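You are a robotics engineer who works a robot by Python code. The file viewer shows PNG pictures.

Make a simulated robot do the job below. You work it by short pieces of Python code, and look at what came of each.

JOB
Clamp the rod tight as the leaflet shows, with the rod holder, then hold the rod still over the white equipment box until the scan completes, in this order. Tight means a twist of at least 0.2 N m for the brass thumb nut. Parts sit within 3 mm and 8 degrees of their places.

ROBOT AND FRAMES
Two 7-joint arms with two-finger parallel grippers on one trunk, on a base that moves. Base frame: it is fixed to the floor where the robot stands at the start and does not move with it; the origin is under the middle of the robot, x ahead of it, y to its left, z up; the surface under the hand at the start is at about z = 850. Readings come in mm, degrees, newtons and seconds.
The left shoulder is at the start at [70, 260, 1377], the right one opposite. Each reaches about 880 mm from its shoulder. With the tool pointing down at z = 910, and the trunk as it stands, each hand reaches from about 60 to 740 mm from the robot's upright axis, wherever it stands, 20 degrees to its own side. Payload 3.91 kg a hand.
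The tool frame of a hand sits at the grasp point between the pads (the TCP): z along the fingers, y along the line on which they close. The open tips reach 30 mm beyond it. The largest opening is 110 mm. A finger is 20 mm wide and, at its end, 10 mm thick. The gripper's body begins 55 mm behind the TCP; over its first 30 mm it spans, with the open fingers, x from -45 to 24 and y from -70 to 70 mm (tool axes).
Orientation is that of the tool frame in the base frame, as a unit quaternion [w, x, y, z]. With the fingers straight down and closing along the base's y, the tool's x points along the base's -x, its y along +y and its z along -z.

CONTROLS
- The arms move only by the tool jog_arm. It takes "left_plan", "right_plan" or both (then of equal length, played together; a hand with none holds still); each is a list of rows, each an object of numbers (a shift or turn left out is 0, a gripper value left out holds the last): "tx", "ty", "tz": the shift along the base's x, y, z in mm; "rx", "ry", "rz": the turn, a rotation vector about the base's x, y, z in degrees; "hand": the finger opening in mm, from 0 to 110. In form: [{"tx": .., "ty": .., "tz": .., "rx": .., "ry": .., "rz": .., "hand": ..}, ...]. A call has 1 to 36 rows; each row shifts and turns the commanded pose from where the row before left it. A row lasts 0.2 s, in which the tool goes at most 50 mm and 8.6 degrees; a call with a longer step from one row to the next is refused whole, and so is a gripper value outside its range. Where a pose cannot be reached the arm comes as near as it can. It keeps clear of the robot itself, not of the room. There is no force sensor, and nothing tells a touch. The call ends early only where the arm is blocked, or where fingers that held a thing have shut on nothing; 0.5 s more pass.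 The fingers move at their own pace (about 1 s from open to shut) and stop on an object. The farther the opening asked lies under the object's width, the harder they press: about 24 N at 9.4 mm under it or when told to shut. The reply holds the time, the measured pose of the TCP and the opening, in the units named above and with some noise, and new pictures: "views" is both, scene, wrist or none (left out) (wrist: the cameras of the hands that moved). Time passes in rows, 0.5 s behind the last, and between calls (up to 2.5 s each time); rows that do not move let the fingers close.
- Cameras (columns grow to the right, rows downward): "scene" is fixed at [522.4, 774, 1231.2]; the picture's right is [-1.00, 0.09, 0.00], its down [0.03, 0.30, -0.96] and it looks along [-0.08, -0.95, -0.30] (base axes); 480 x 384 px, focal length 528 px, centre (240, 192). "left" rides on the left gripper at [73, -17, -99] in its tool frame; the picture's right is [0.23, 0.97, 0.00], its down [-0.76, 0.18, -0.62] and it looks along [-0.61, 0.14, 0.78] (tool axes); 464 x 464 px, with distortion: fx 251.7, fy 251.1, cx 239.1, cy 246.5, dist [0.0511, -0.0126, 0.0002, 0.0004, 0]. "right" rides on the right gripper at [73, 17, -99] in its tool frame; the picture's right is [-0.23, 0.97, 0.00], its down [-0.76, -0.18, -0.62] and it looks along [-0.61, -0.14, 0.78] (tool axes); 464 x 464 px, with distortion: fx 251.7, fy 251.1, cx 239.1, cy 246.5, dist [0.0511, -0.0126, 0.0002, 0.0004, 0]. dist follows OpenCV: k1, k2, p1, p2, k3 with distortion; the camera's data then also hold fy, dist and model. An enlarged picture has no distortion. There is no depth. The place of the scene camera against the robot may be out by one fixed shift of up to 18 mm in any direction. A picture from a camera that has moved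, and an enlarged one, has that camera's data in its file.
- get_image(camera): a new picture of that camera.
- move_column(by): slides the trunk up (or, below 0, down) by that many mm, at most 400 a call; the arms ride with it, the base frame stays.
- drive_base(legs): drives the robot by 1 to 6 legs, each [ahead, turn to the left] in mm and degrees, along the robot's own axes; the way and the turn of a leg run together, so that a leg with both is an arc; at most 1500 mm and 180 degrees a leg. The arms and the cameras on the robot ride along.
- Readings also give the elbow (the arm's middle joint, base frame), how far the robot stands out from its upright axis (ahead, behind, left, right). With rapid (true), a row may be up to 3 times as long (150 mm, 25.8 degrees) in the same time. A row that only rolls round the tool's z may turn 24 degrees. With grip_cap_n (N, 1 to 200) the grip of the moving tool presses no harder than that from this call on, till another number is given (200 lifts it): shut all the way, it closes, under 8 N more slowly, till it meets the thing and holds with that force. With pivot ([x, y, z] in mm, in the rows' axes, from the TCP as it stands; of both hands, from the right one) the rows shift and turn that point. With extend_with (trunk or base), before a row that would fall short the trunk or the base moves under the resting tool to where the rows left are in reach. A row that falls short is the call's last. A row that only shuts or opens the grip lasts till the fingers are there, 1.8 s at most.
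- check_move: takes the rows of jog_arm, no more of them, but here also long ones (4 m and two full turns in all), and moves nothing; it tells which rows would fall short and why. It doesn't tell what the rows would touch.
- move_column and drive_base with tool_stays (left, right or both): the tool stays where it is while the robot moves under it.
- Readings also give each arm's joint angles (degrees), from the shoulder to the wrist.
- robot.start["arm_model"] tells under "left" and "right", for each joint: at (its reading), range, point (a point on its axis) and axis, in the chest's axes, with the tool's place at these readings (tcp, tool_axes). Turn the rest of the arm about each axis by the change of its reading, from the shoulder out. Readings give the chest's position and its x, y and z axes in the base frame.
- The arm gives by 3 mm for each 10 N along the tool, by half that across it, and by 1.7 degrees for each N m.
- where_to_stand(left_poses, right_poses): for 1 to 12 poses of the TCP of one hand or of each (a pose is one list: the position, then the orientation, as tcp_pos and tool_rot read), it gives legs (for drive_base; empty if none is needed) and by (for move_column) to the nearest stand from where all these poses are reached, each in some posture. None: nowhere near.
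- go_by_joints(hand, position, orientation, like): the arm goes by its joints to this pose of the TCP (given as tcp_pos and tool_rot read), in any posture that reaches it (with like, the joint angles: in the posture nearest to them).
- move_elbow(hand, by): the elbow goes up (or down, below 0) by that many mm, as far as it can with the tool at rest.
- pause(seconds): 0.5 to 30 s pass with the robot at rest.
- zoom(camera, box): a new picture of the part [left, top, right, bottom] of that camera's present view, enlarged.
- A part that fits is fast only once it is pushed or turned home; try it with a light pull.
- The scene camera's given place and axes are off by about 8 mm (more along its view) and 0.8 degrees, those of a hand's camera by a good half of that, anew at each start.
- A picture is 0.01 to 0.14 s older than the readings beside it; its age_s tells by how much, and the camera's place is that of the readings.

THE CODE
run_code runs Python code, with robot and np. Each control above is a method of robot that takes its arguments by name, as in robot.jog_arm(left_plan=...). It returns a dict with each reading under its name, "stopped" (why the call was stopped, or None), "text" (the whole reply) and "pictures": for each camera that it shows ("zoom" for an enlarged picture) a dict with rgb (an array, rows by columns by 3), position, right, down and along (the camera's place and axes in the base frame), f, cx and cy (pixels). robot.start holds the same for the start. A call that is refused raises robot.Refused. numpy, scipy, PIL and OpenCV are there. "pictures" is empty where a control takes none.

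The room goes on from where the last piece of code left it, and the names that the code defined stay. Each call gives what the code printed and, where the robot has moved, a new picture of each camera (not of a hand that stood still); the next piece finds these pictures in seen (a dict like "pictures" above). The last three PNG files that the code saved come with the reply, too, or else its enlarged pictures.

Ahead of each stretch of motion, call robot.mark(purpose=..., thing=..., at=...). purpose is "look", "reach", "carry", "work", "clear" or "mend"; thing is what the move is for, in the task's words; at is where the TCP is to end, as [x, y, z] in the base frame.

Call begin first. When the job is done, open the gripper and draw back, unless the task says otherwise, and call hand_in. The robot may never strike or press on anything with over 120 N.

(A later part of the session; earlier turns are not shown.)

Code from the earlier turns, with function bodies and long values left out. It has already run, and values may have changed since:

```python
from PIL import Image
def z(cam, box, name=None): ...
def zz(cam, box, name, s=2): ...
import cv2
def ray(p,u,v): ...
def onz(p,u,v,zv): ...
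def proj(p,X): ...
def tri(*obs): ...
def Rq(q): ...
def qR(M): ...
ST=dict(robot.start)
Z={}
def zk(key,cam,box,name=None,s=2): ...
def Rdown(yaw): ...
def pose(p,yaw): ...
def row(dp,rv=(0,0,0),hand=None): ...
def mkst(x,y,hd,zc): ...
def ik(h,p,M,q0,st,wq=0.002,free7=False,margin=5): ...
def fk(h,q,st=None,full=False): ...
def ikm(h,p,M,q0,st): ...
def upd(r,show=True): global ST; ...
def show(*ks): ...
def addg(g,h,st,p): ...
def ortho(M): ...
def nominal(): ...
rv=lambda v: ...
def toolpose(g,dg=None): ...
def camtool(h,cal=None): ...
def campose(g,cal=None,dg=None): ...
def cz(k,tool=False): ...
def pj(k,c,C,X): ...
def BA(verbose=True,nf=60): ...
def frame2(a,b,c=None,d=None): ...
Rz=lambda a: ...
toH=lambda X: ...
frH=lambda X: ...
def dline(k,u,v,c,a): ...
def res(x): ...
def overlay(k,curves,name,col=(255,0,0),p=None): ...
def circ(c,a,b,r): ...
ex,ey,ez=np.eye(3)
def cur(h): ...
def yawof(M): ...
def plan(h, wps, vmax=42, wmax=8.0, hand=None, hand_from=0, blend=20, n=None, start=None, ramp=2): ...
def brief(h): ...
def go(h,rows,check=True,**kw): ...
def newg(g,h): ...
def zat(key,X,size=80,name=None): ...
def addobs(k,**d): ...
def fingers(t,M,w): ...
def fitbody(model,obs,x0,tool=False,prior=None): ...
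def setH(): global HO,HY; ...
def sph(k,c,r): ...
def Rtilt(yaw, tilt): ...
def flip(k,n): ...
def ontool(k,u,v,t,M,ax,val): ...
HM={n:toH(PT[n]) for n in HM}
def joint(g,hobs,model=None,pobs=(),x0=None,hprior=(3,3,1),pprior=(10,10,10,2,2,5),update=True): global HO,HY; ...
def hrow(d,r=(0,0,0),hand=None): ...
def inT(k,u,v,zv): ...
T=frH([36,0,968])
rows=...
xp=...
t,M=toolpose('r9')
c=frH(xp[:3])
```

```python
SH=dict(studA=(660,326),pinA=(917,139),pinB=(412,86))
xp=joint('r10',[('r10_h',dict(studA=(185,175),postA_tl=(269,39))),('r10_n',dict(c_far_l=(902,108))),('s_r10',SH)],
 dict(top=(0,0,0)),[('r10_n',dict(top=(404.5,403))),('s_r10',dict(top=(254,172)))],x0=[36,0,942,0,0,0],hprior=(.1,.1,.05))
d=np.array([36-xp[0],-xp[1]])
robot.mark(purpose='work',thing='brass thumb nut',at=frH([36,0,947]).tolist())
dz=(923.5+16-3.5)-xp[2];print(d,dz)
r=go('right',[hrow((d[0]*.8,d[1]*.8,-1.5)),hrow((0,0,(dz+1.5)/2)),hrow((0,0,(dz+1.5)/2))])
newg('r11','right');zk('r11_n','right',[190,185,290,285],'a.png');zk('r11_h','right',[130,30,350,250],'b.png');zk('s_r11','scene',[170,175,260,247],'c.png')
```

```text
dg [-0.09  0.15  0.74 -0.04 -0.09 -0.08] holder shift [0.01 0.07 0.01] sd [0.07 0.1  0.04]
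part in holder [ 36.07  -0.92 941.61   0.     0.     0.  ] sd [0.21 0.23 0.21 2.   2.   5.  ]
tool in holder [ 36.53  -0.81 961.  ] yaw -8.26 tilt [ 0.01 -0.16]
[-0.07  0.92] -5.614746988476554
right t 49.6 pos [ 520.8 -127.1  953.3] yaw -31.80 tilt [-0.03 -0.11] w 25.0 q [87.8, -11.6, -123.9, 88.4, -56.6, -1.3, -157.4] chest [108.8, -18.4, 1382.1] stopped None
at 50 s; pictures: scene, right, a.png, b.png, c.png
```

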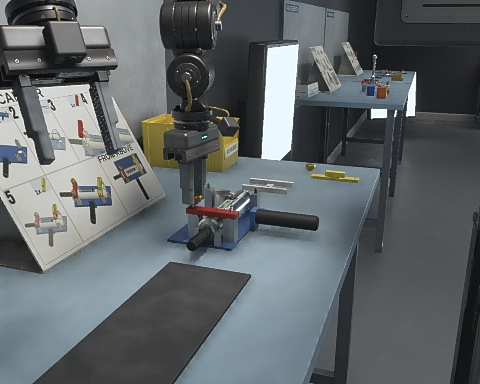

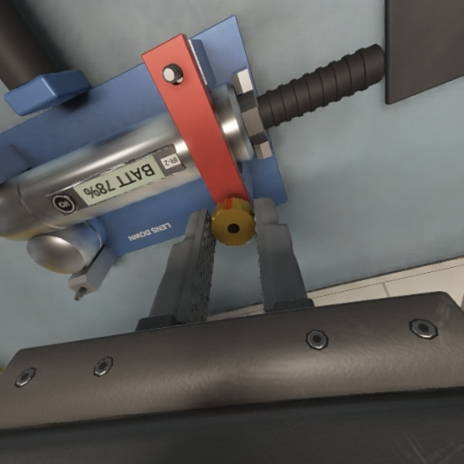

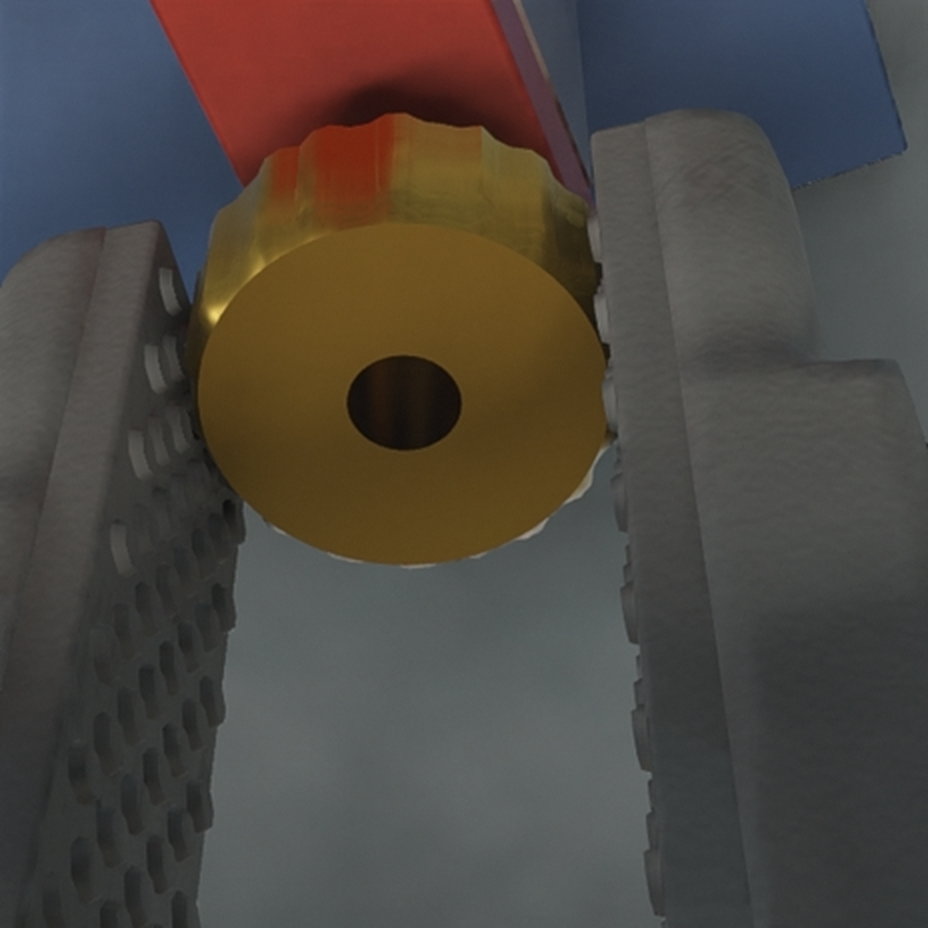

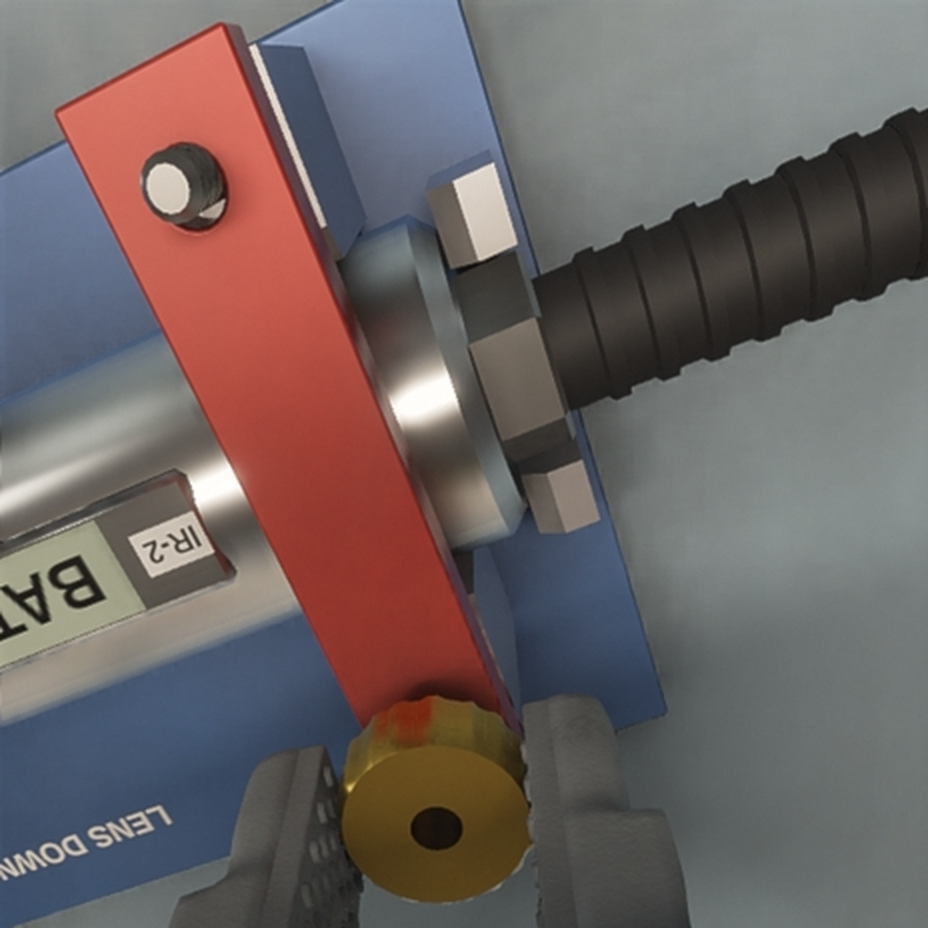

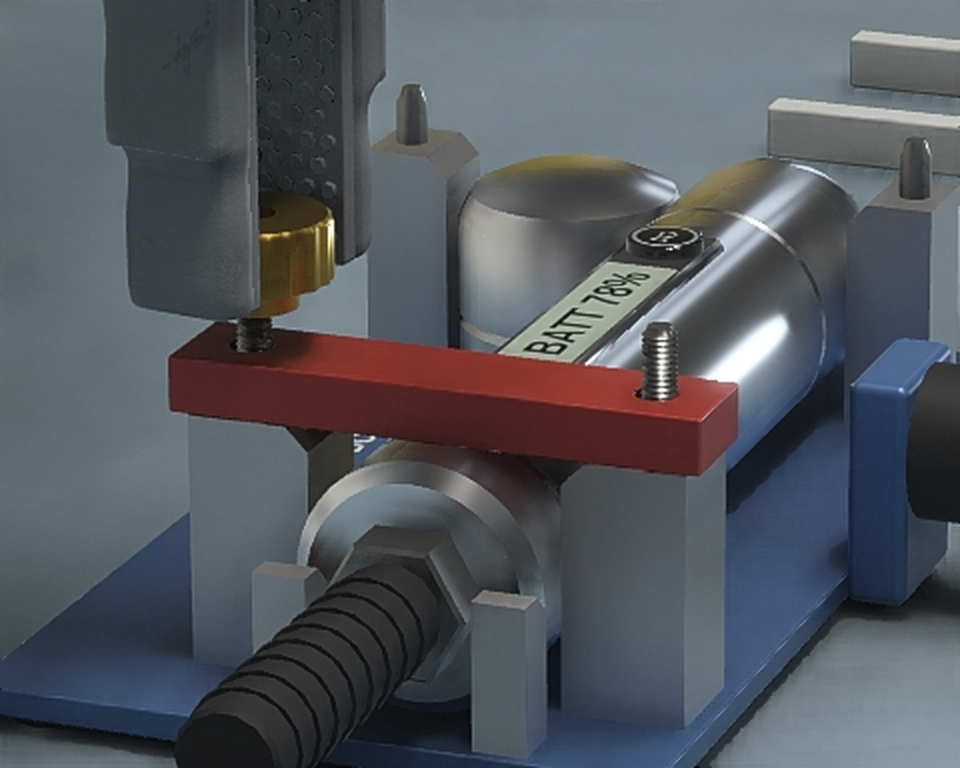

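```python
xp=joint('r11',[('r11_h',dict(studA=(168,188),postA_tl=(256,45))),('r11_n',dict(c_far_l=(908,149))),('s_r11',SH)],
 dict(top=(0,0,0)),[('r11_n',dict(top=(404.5,403))),('s_r11',dict(top=(256,212)))],x0=[36,0,935,0,0,0],hprior=(.1,.1,.05))
r=go('right',[hrow((0,0,-1.5)),hrow((0,0,-1.5))])
newg('r12','right');zk('r12_n','right',[190,185,290,285],'a.png');zk('r12_h','right',[130,30,350,250],'b.png');zk('s_r12','scene',[170,175,260,247],'c.png')
```

```text
dg [-0.43  0.75  0.23 -0.01 -0.05 -0.06] holder shift [0.01 0.05 0.  ] sd [0.07 0.1  0.04]
part in holder [ 35.59  -0.36 934.89   0.     0.     0.  ] sd [0.2  0.22 0.21 2.   2.   5.  ]
tool in holder [ 36.12  -0.3  954.14] yaw -8.29 tilt [ 0.03 -0.12]
right t 50.4 pos [ 521.  -127.2  950.8] yaw -31.69 tilt [-0.03 -0.11] w 25.0 q [87.5, -11.6, -124.1, 88.1, -56.4, -1.4, -157.7] chest [108.8, -18.2, 1382.1] stopped None
at 50 s; pictures: scene, a.png, b.png, c.png
```

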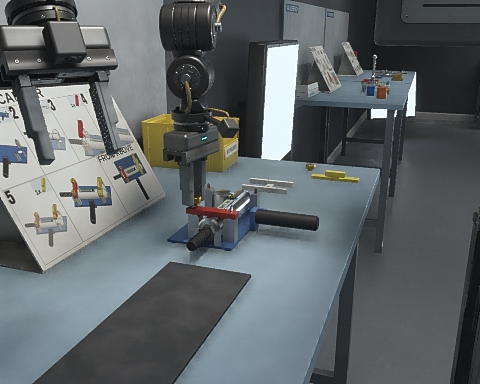

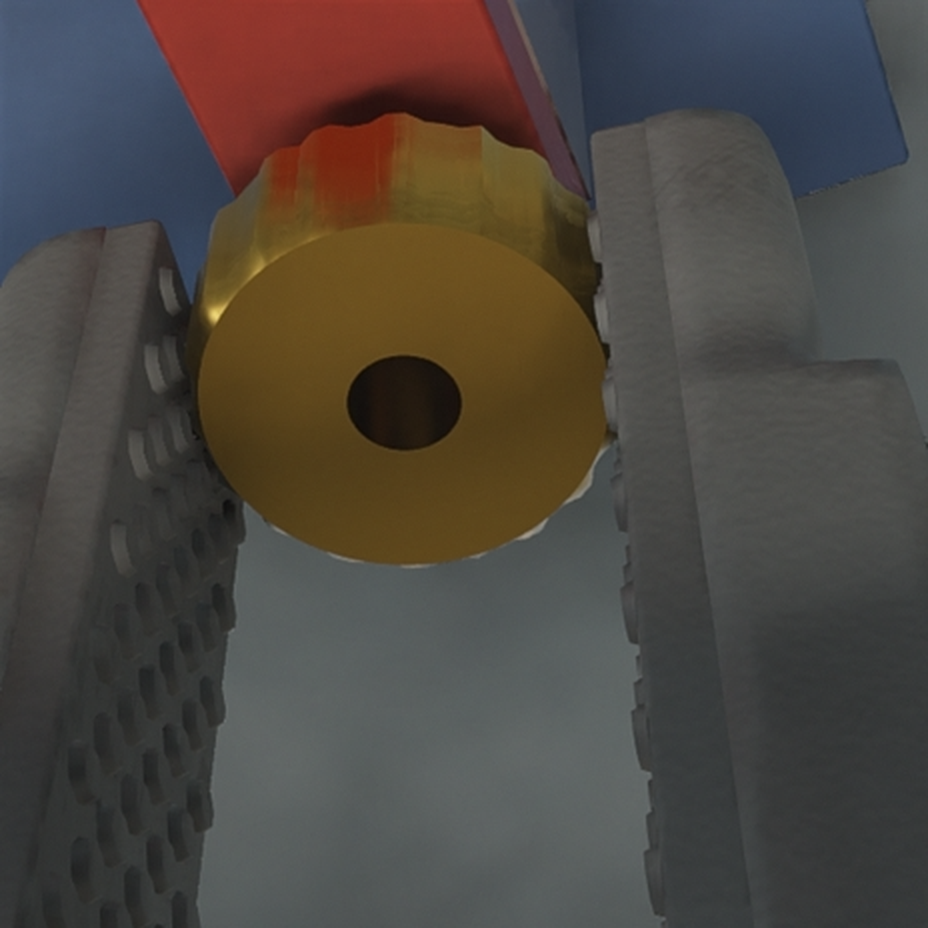

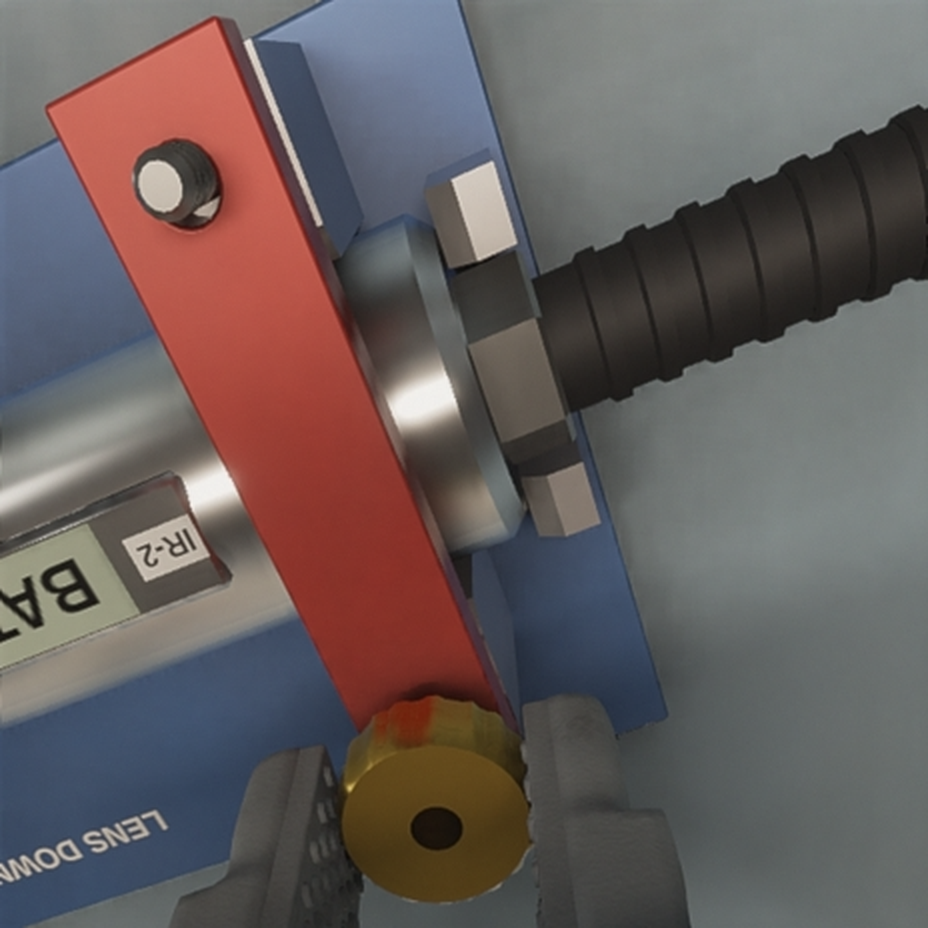

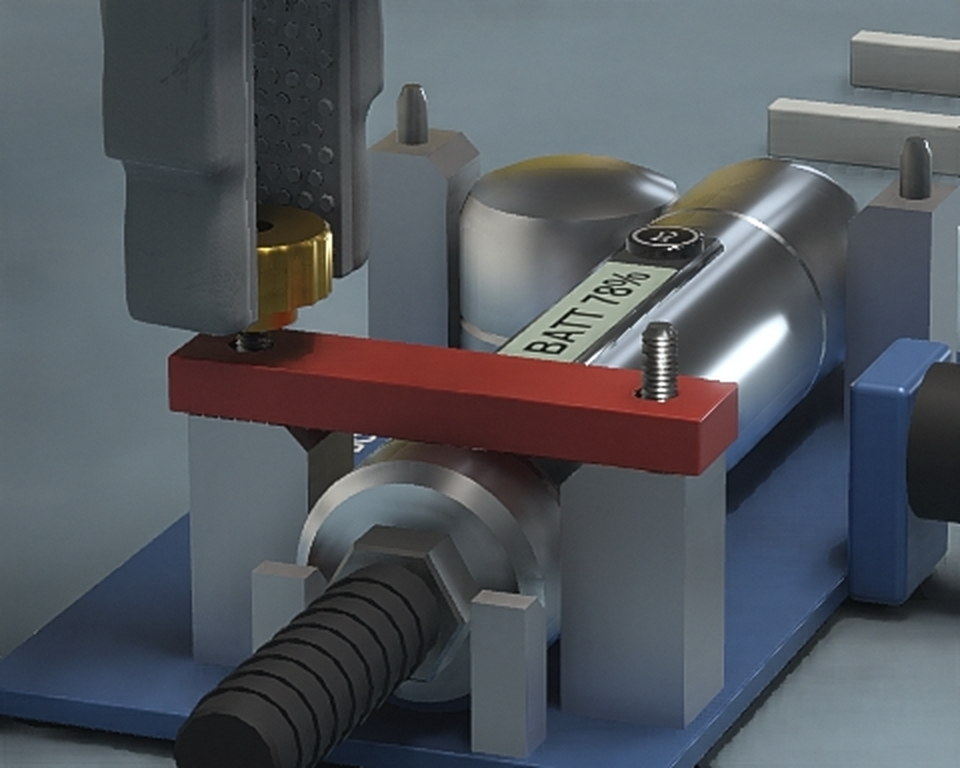

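```python
r=go('right',[hrow((0,0,-1.8)),hrow((0,0,-1.7))])
newg('r13','right');zk('r13_n','right',[190,185,290,285],'a.png');zk('r13_h','right',[130,30,350,250]);zk('s_r13','scene',[170,175,260,247],'c.png')
def shift(k0,k1,box,m=40):
    a=cv2.cvtColor(Z[k0]['rgb'],cv2.COLOR_RGB2GRAY).astype(np.float32);b=cv2.cvtColor(Z[k1]['rgb'],cv2.COLOR_RGB2GRAY).astype(np.float32)
    l,t,r_,bt=box;l0=max(l-m,0);t0=max(t-m,0)
    c=cv2.matchTemplate(b[t0:bt+m,l0:r_+m],a[t:bt,l:r_],cv2.TM_CCOEFF_NORMED);y,x=np.unravel_index(c.argmax(),c.shape)
    sub=lambda p,q,s:0.5*(p-s)/(p-2*q+s)
    dx=sub(c[y,x-1],c[y,x],c[y,x+1]) if 0<x<c.shape[1]-1 else 0;dy=sub(c[y-1,x],c[y,x],c[y+1,x]) if 0<y<c.shape[0]-1 else 0
    return np.array([x+dx+l0-l,y+dy+t0-t,c.max()])
print(shift('s_r11','s_r12',(95,100,200,200)),shift('s_r12','s_r13',(95,110,200,210)))
```

```text
right t 51.1 pos [ 521.8 -126.9  949.9] yaw -31.94 tilt [ 0.11 -0.03] w 25.0 q [87.3, -11.6, -124.2, 87.8, -56.3, -1.4, -157.9] chest [105.8, -17.9, 1382.7] stopped None
[-2.06 13.65  0.99] [-2.17  4.57  0.99]
at 51 s; pictures: scene, a.png, c.png
```

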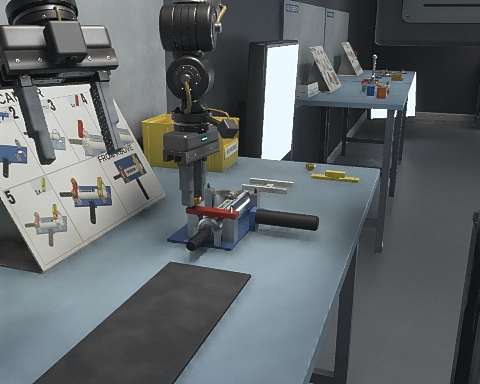

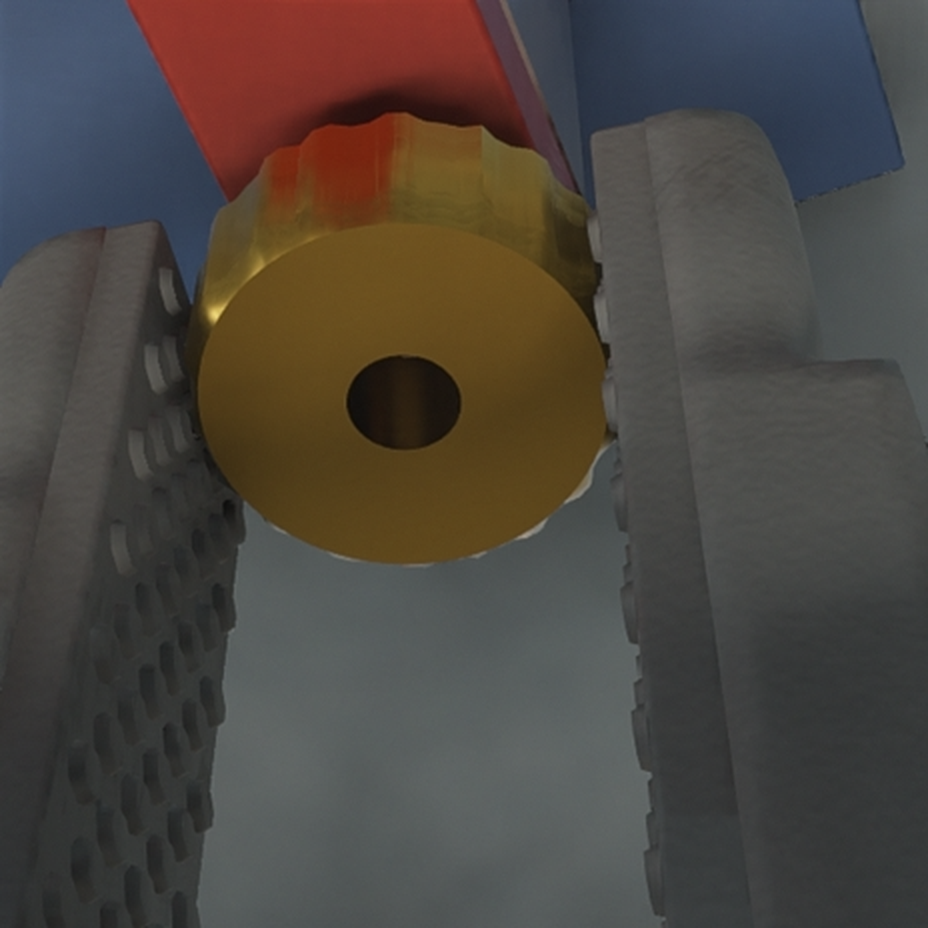

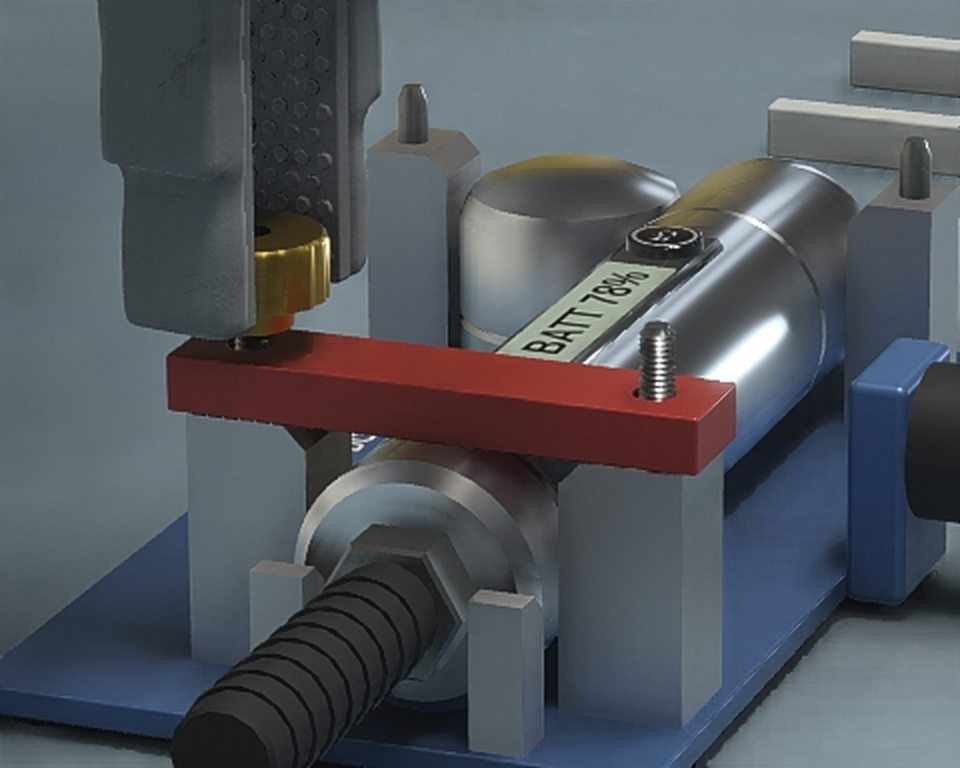

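```python
def roll(a,mx=23,hand=None):
    n=int(np.ceil(abs(a)/mx+1)) if abs(a)>40 else int(np.ceil(abs(a)/mx))
    w=np.ones(n)
    if abs(a)>40:w[0]=w[-1]=.5
    return [row((0,0,0),(0,0,a*x/w.sum()),hand) for x in w]
r=go('right',roll(-320))
newg('r14','right');zk('r14_n','right',[190,185,290,285],'a.png');zk('r14_h','right',[130,30,350,250]);zk('s_r14','scene',[170,175,260,247],'c.png')
```

```text
right t 54.6 pos [ 522.1 -126.3  949.6] yaw 8.02 tilt [0.34 0.02] w 25.0 q [76.4, -6.6, -106.5, 84.5, -73.9, -12.4, 153.9] chest [108.0, -17.9, 1380.5] stopped None
at 55 s; pictures: scene, right, a.png, c.png
```

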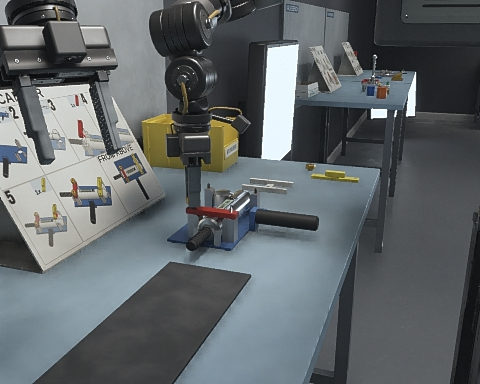

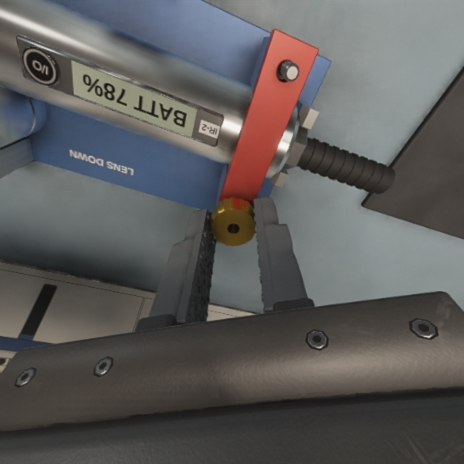

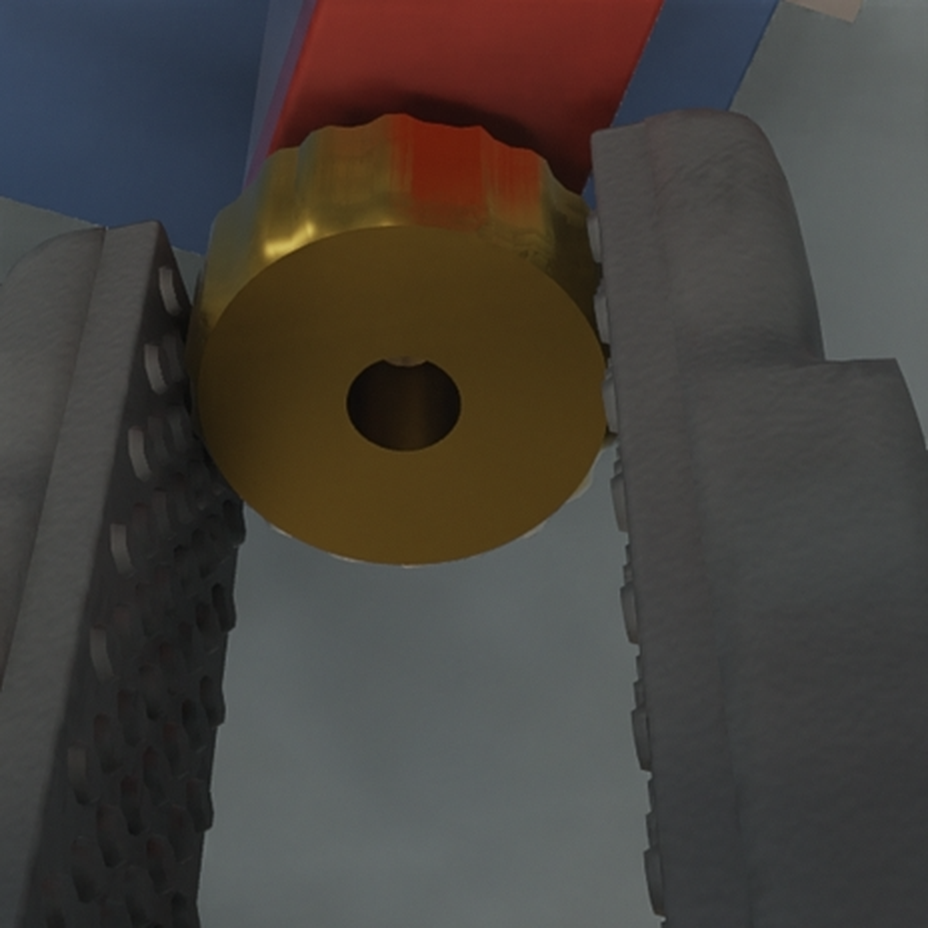

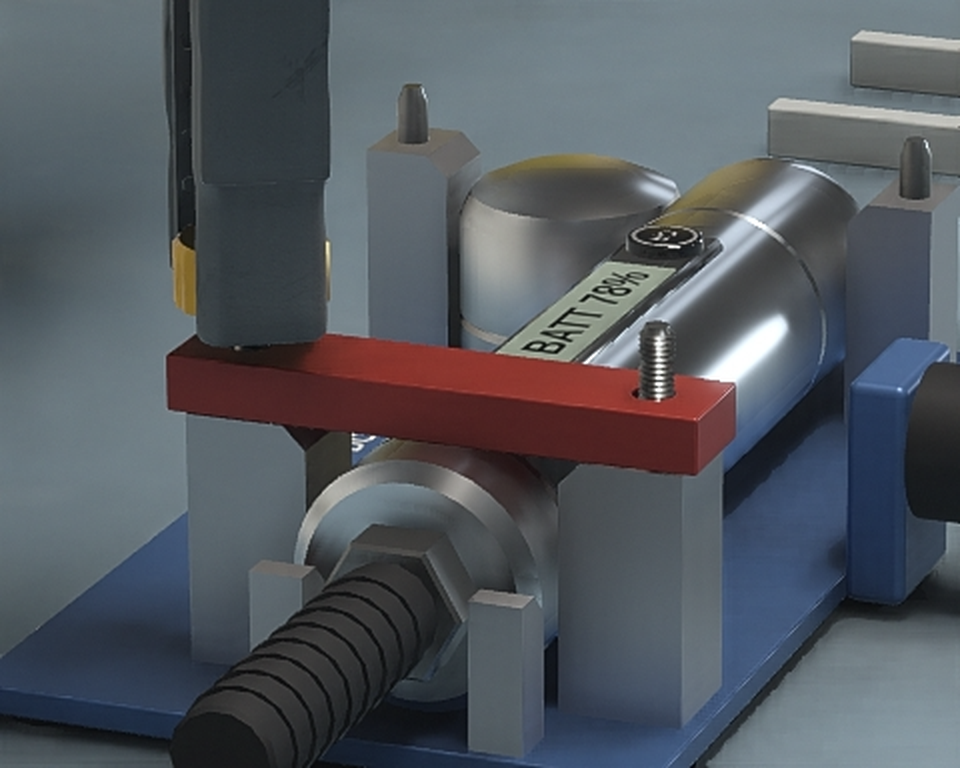

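```python
r=go('right',[row((0,0,1.5),hand=36),row((0,0,0),hand=36)]+roll(320))
newg('r15','right');zk('r15_n','right',[190,185,290,285],'a.png');zk('s_r15','scene',[170,175,260,247],'c.png')
```

```text
right t 58.3 pos [ 521.  -126.   948.6] yaw -31.80 tilt [ 0.33 -0.09] w 36.2 q [87.8, -12.0, -125.0, 88.2, -55.5, -1.4, -157.2] chest [107.1, -17.0, 1380.5] stopped None
at 58 s; pictures: scene, right, a.png, c.png
```

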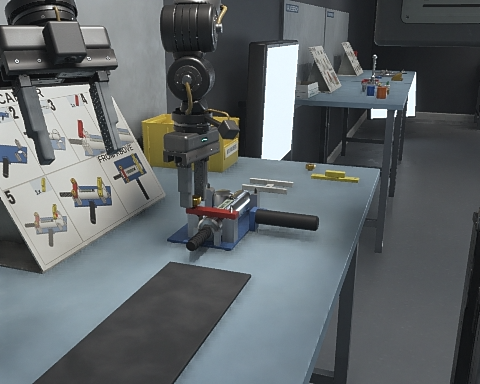

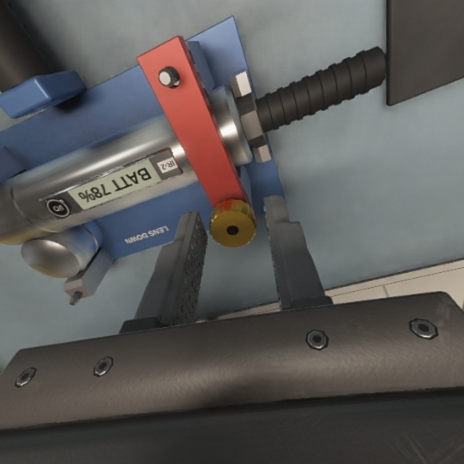

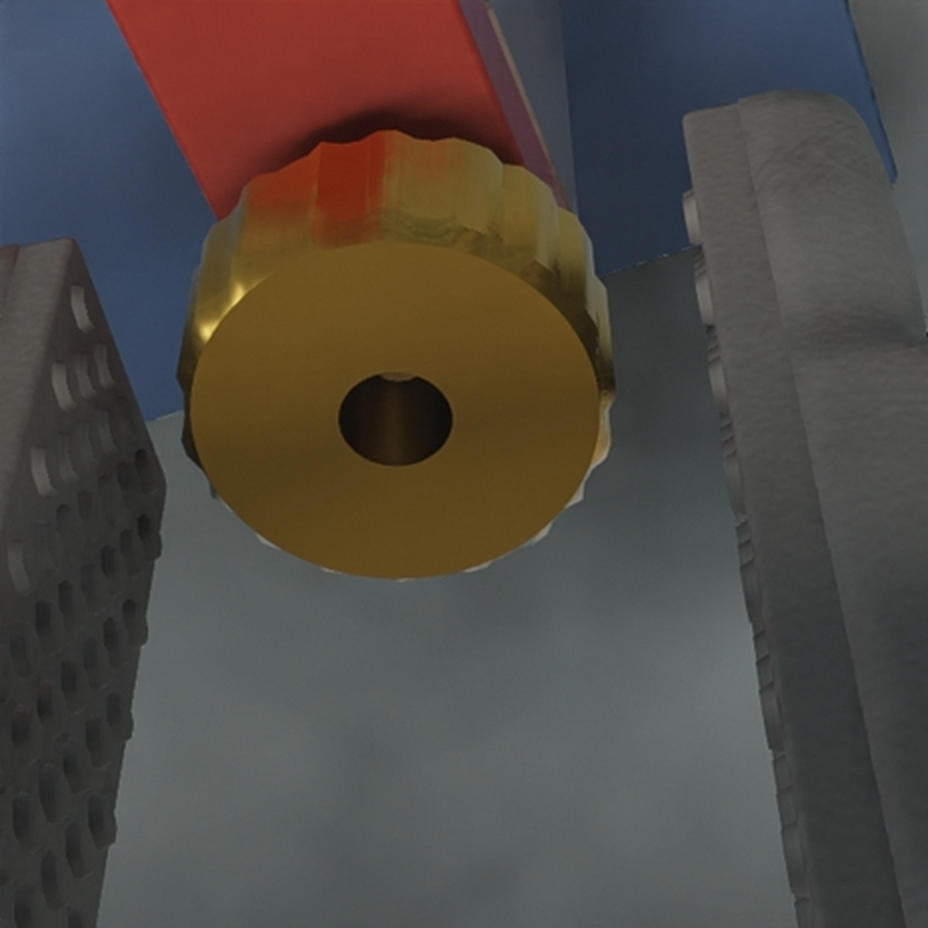

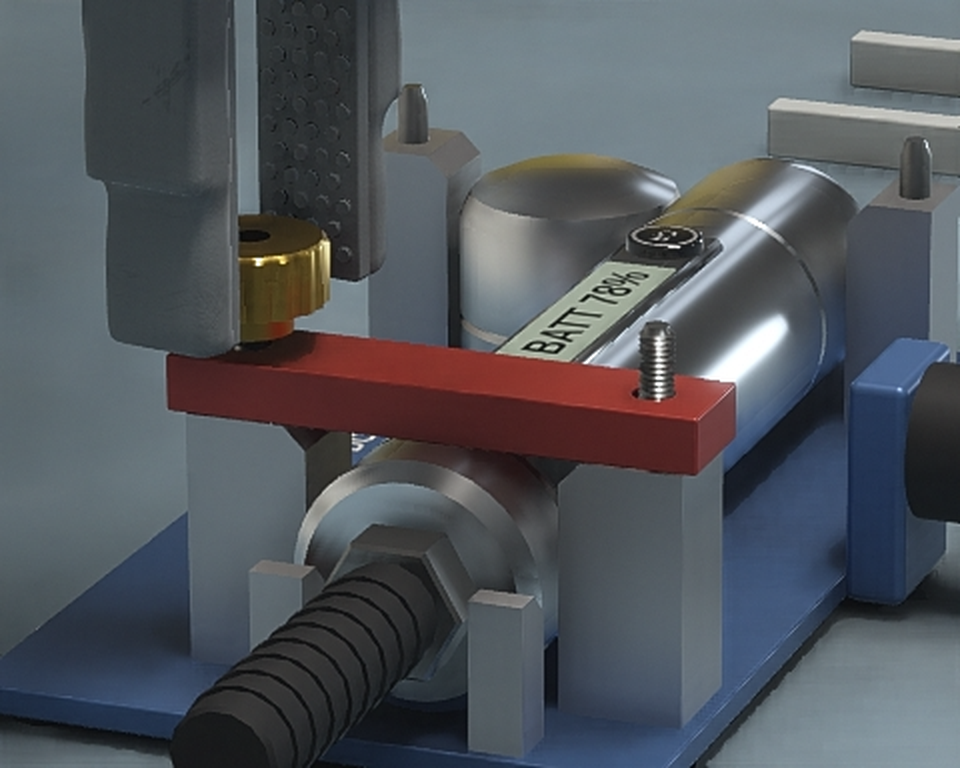

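```python
for i in range(2):
    r=go('right',[row((0,0,0),hand=0),row((0,0,-0.9))]+roll(-320)+[row((0,0,0),hand=36)]+roll(320))
    newg('r%d'%(16+i),'right');zk('r%d_n'%(16+i),'right',[190,185,290,285],'a.png');zk('s_r%d'%(16+i),'scene',[170,175,260,247],'c.png')
    s1=shift('s_r15','s_r%d'%(16+i),(620,310,740,480));s2=shift('s_r15','s_r%d'%(16+i),(870,130,958,220));print(s1,s2,shift('s_r15','s_r%d'%(16+i),(242,222,300,262)))
    if max(np.abs(s1[:2]).max(),np.abs(s2[:2]).max())>6:break
```

```text
right t 66.1 pos [ 520.2 -127.1  947.7] yaw -31.58 tilt [ 0.19 -0.17] w 36.2 q [87.8, -12.4, -126.0, 88.0, -54.4, -1.1, -157.1] chest [107.4, -18.9, 1383.2] stopped None
[-5.99 -0.38  0.96] [-0.95 -0.11  0.97] [-4.51  3.58  0.83]
right t 73.6 pos [ 521.5 -128.1  946.7] yaw -31.58 tilt [-0.06 -0.22] w 35.6 q [86.5, -11.5, -123.7, 87.4, -57.1, -2.1, -158.6] chest [107.7, -18.0, 1382.6] stopped None
[-6.55 -0.34  0.95] [-1.51 -0.33  0.96] [-2.64  8.12  0.87]
at 74 s; pictures: scene, a.png, c.png
```

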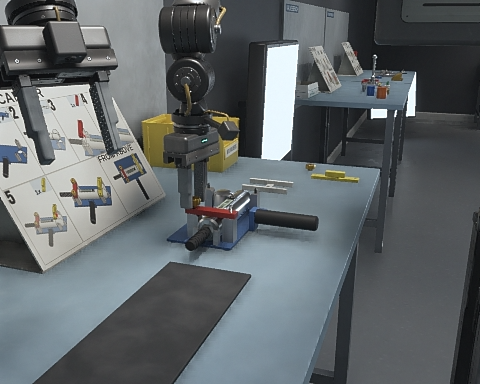

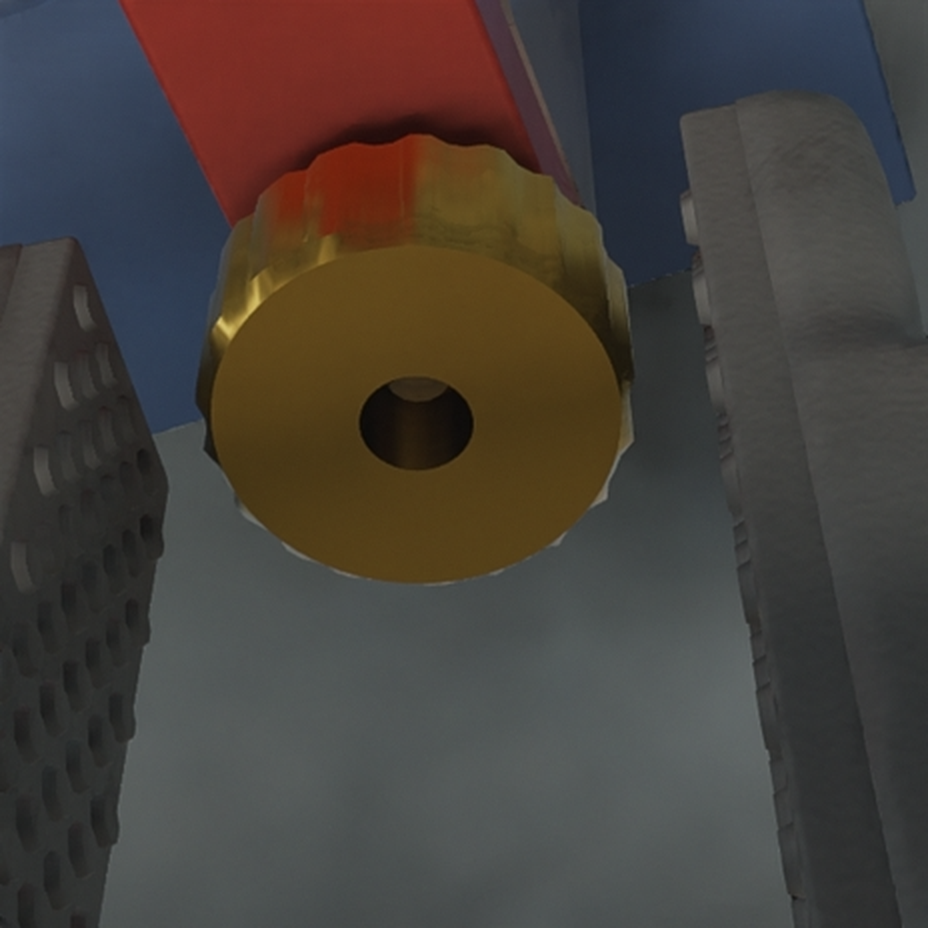

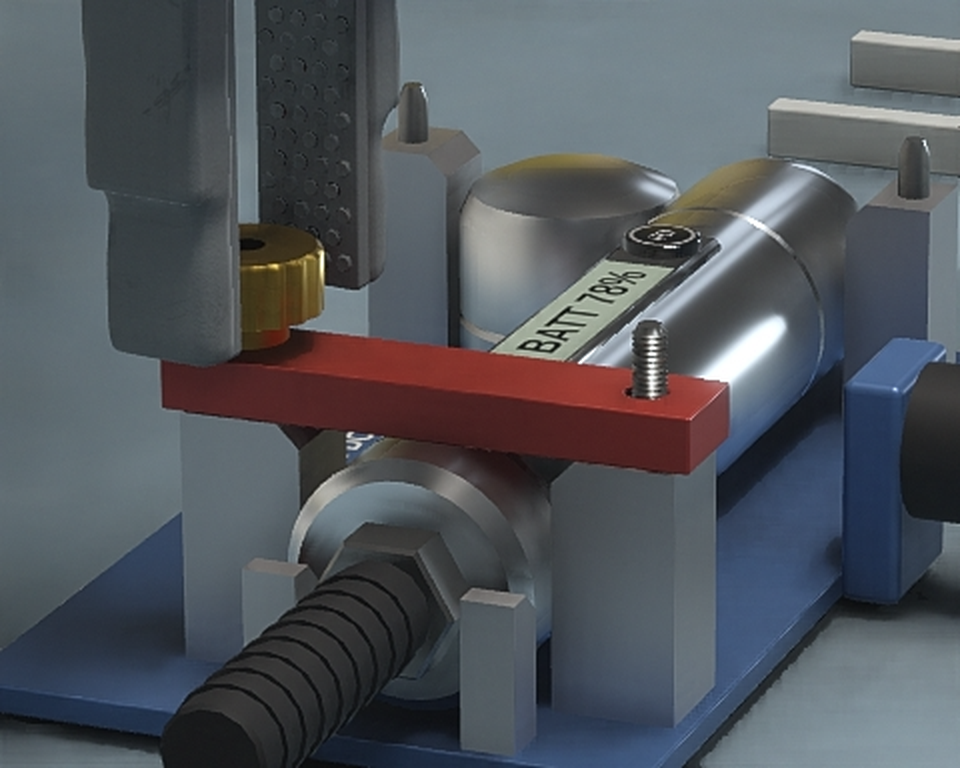

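```python
r=go('right',[row((0,0,0),hand=0)])
newg('r18','right');zk('r18_n','right',[190,185,290,285],'a.png');zk('s_r18','scene',[170,175,260,247])
r=go('right',[row((0,0,-1.2))]+roll(-320))
newg('r19','right');zk('r19_n','right',[190,185,290,285],'b.png');zk('s_r19','scene',[170,175,260,247],'c.png')
def hshift(a,b):return shift(a,b,(620,310,740,480)),shift(a,b,(870,130,958,220))
print(hshift('s_r17','s_r19'))
```

```text
right t 74.1 pos [ 522.2 -127.2  947.1] yaw -32.05 tilt [ 0.05 -0.25] w 24.4 q [86.5, -11.4, -123.6, 87.3, -57.2, -2.2, -158.2] chest [108.2, -18.1, 1382.6] stopped None
right t 77.7 pos [ 522.1 -127.9  944.7] yaw 7.68 tilt [ 0.14 -0.34] w 24.3 q [75.7, -6.7, -106.5, 83.6, -74.0, -12.7, 153.4] chest [107.9, -18.3, 1382.7] stopped None
(array([ 0.06, -0.05,  1.  ]), array([ 0.31, -0.15,  0.98]))
at 78 s; pictures: scene, right, a.png, b.png, c.png
```

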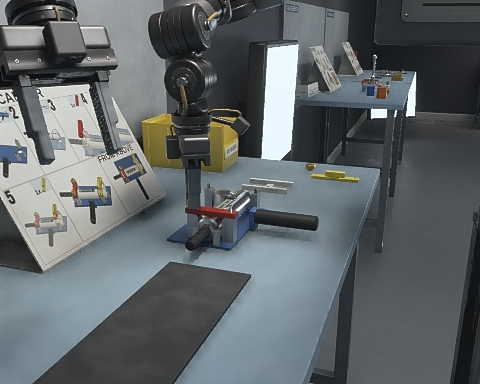

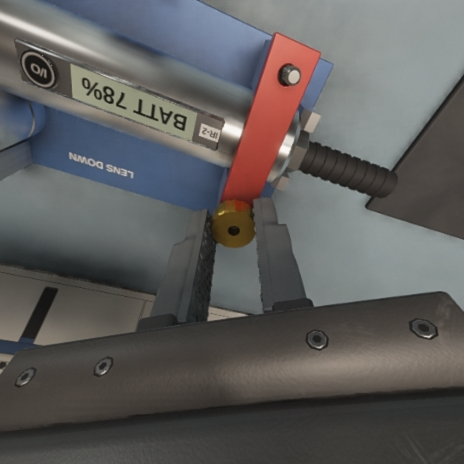

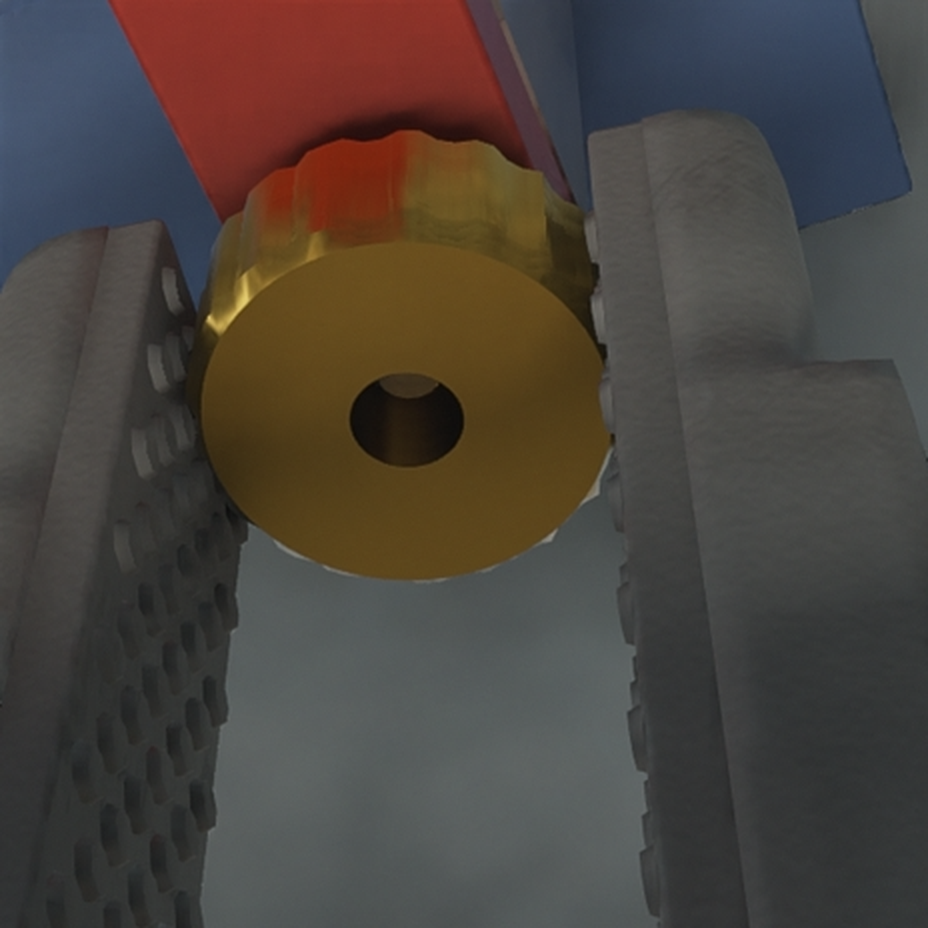

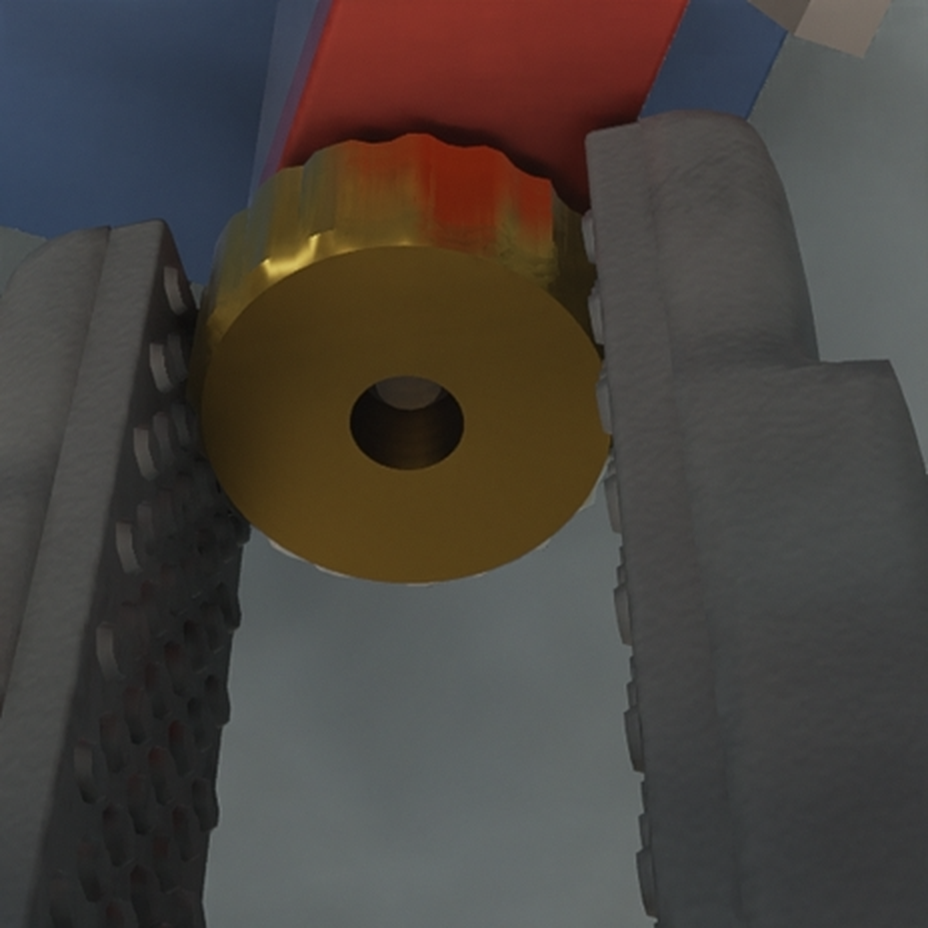

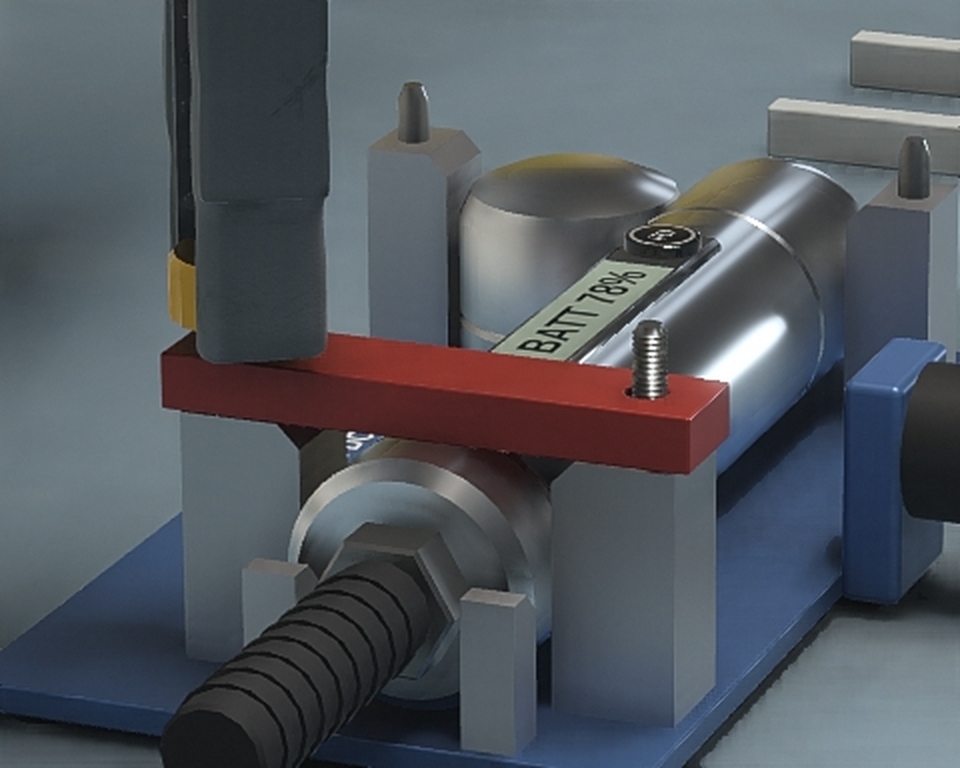

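```python
t,M=cur('right')
r=go('right',[row((0,0,0),hand=36),hrow((0.5,0,1.0))]+roll(285))
newg('r20','right');zk('r20_n','right',[190,185,290,285],'a.png');zk('s_r20','scene',[170,175,260,247])
p=zk('s_r20b','scene',[160,180,240,244]);Image.fromarray(p['rgb'][150:450,220:560]).resize((1020,900),Image.LANCZOS).save('c.png')
```

```text
right t 81.6 pos [ 522.6 -128.   944.9] yaw -66.74 tilt [ 0.19 -0.13] w 36.2 q [85.4, -10.7, -121.9, 87.0, -58.8, -3.2, -124.7] chest [106.5, -17.3, 1381.6] stopped None
at 82 s; pictures: scene, right, a.png, c.png
```

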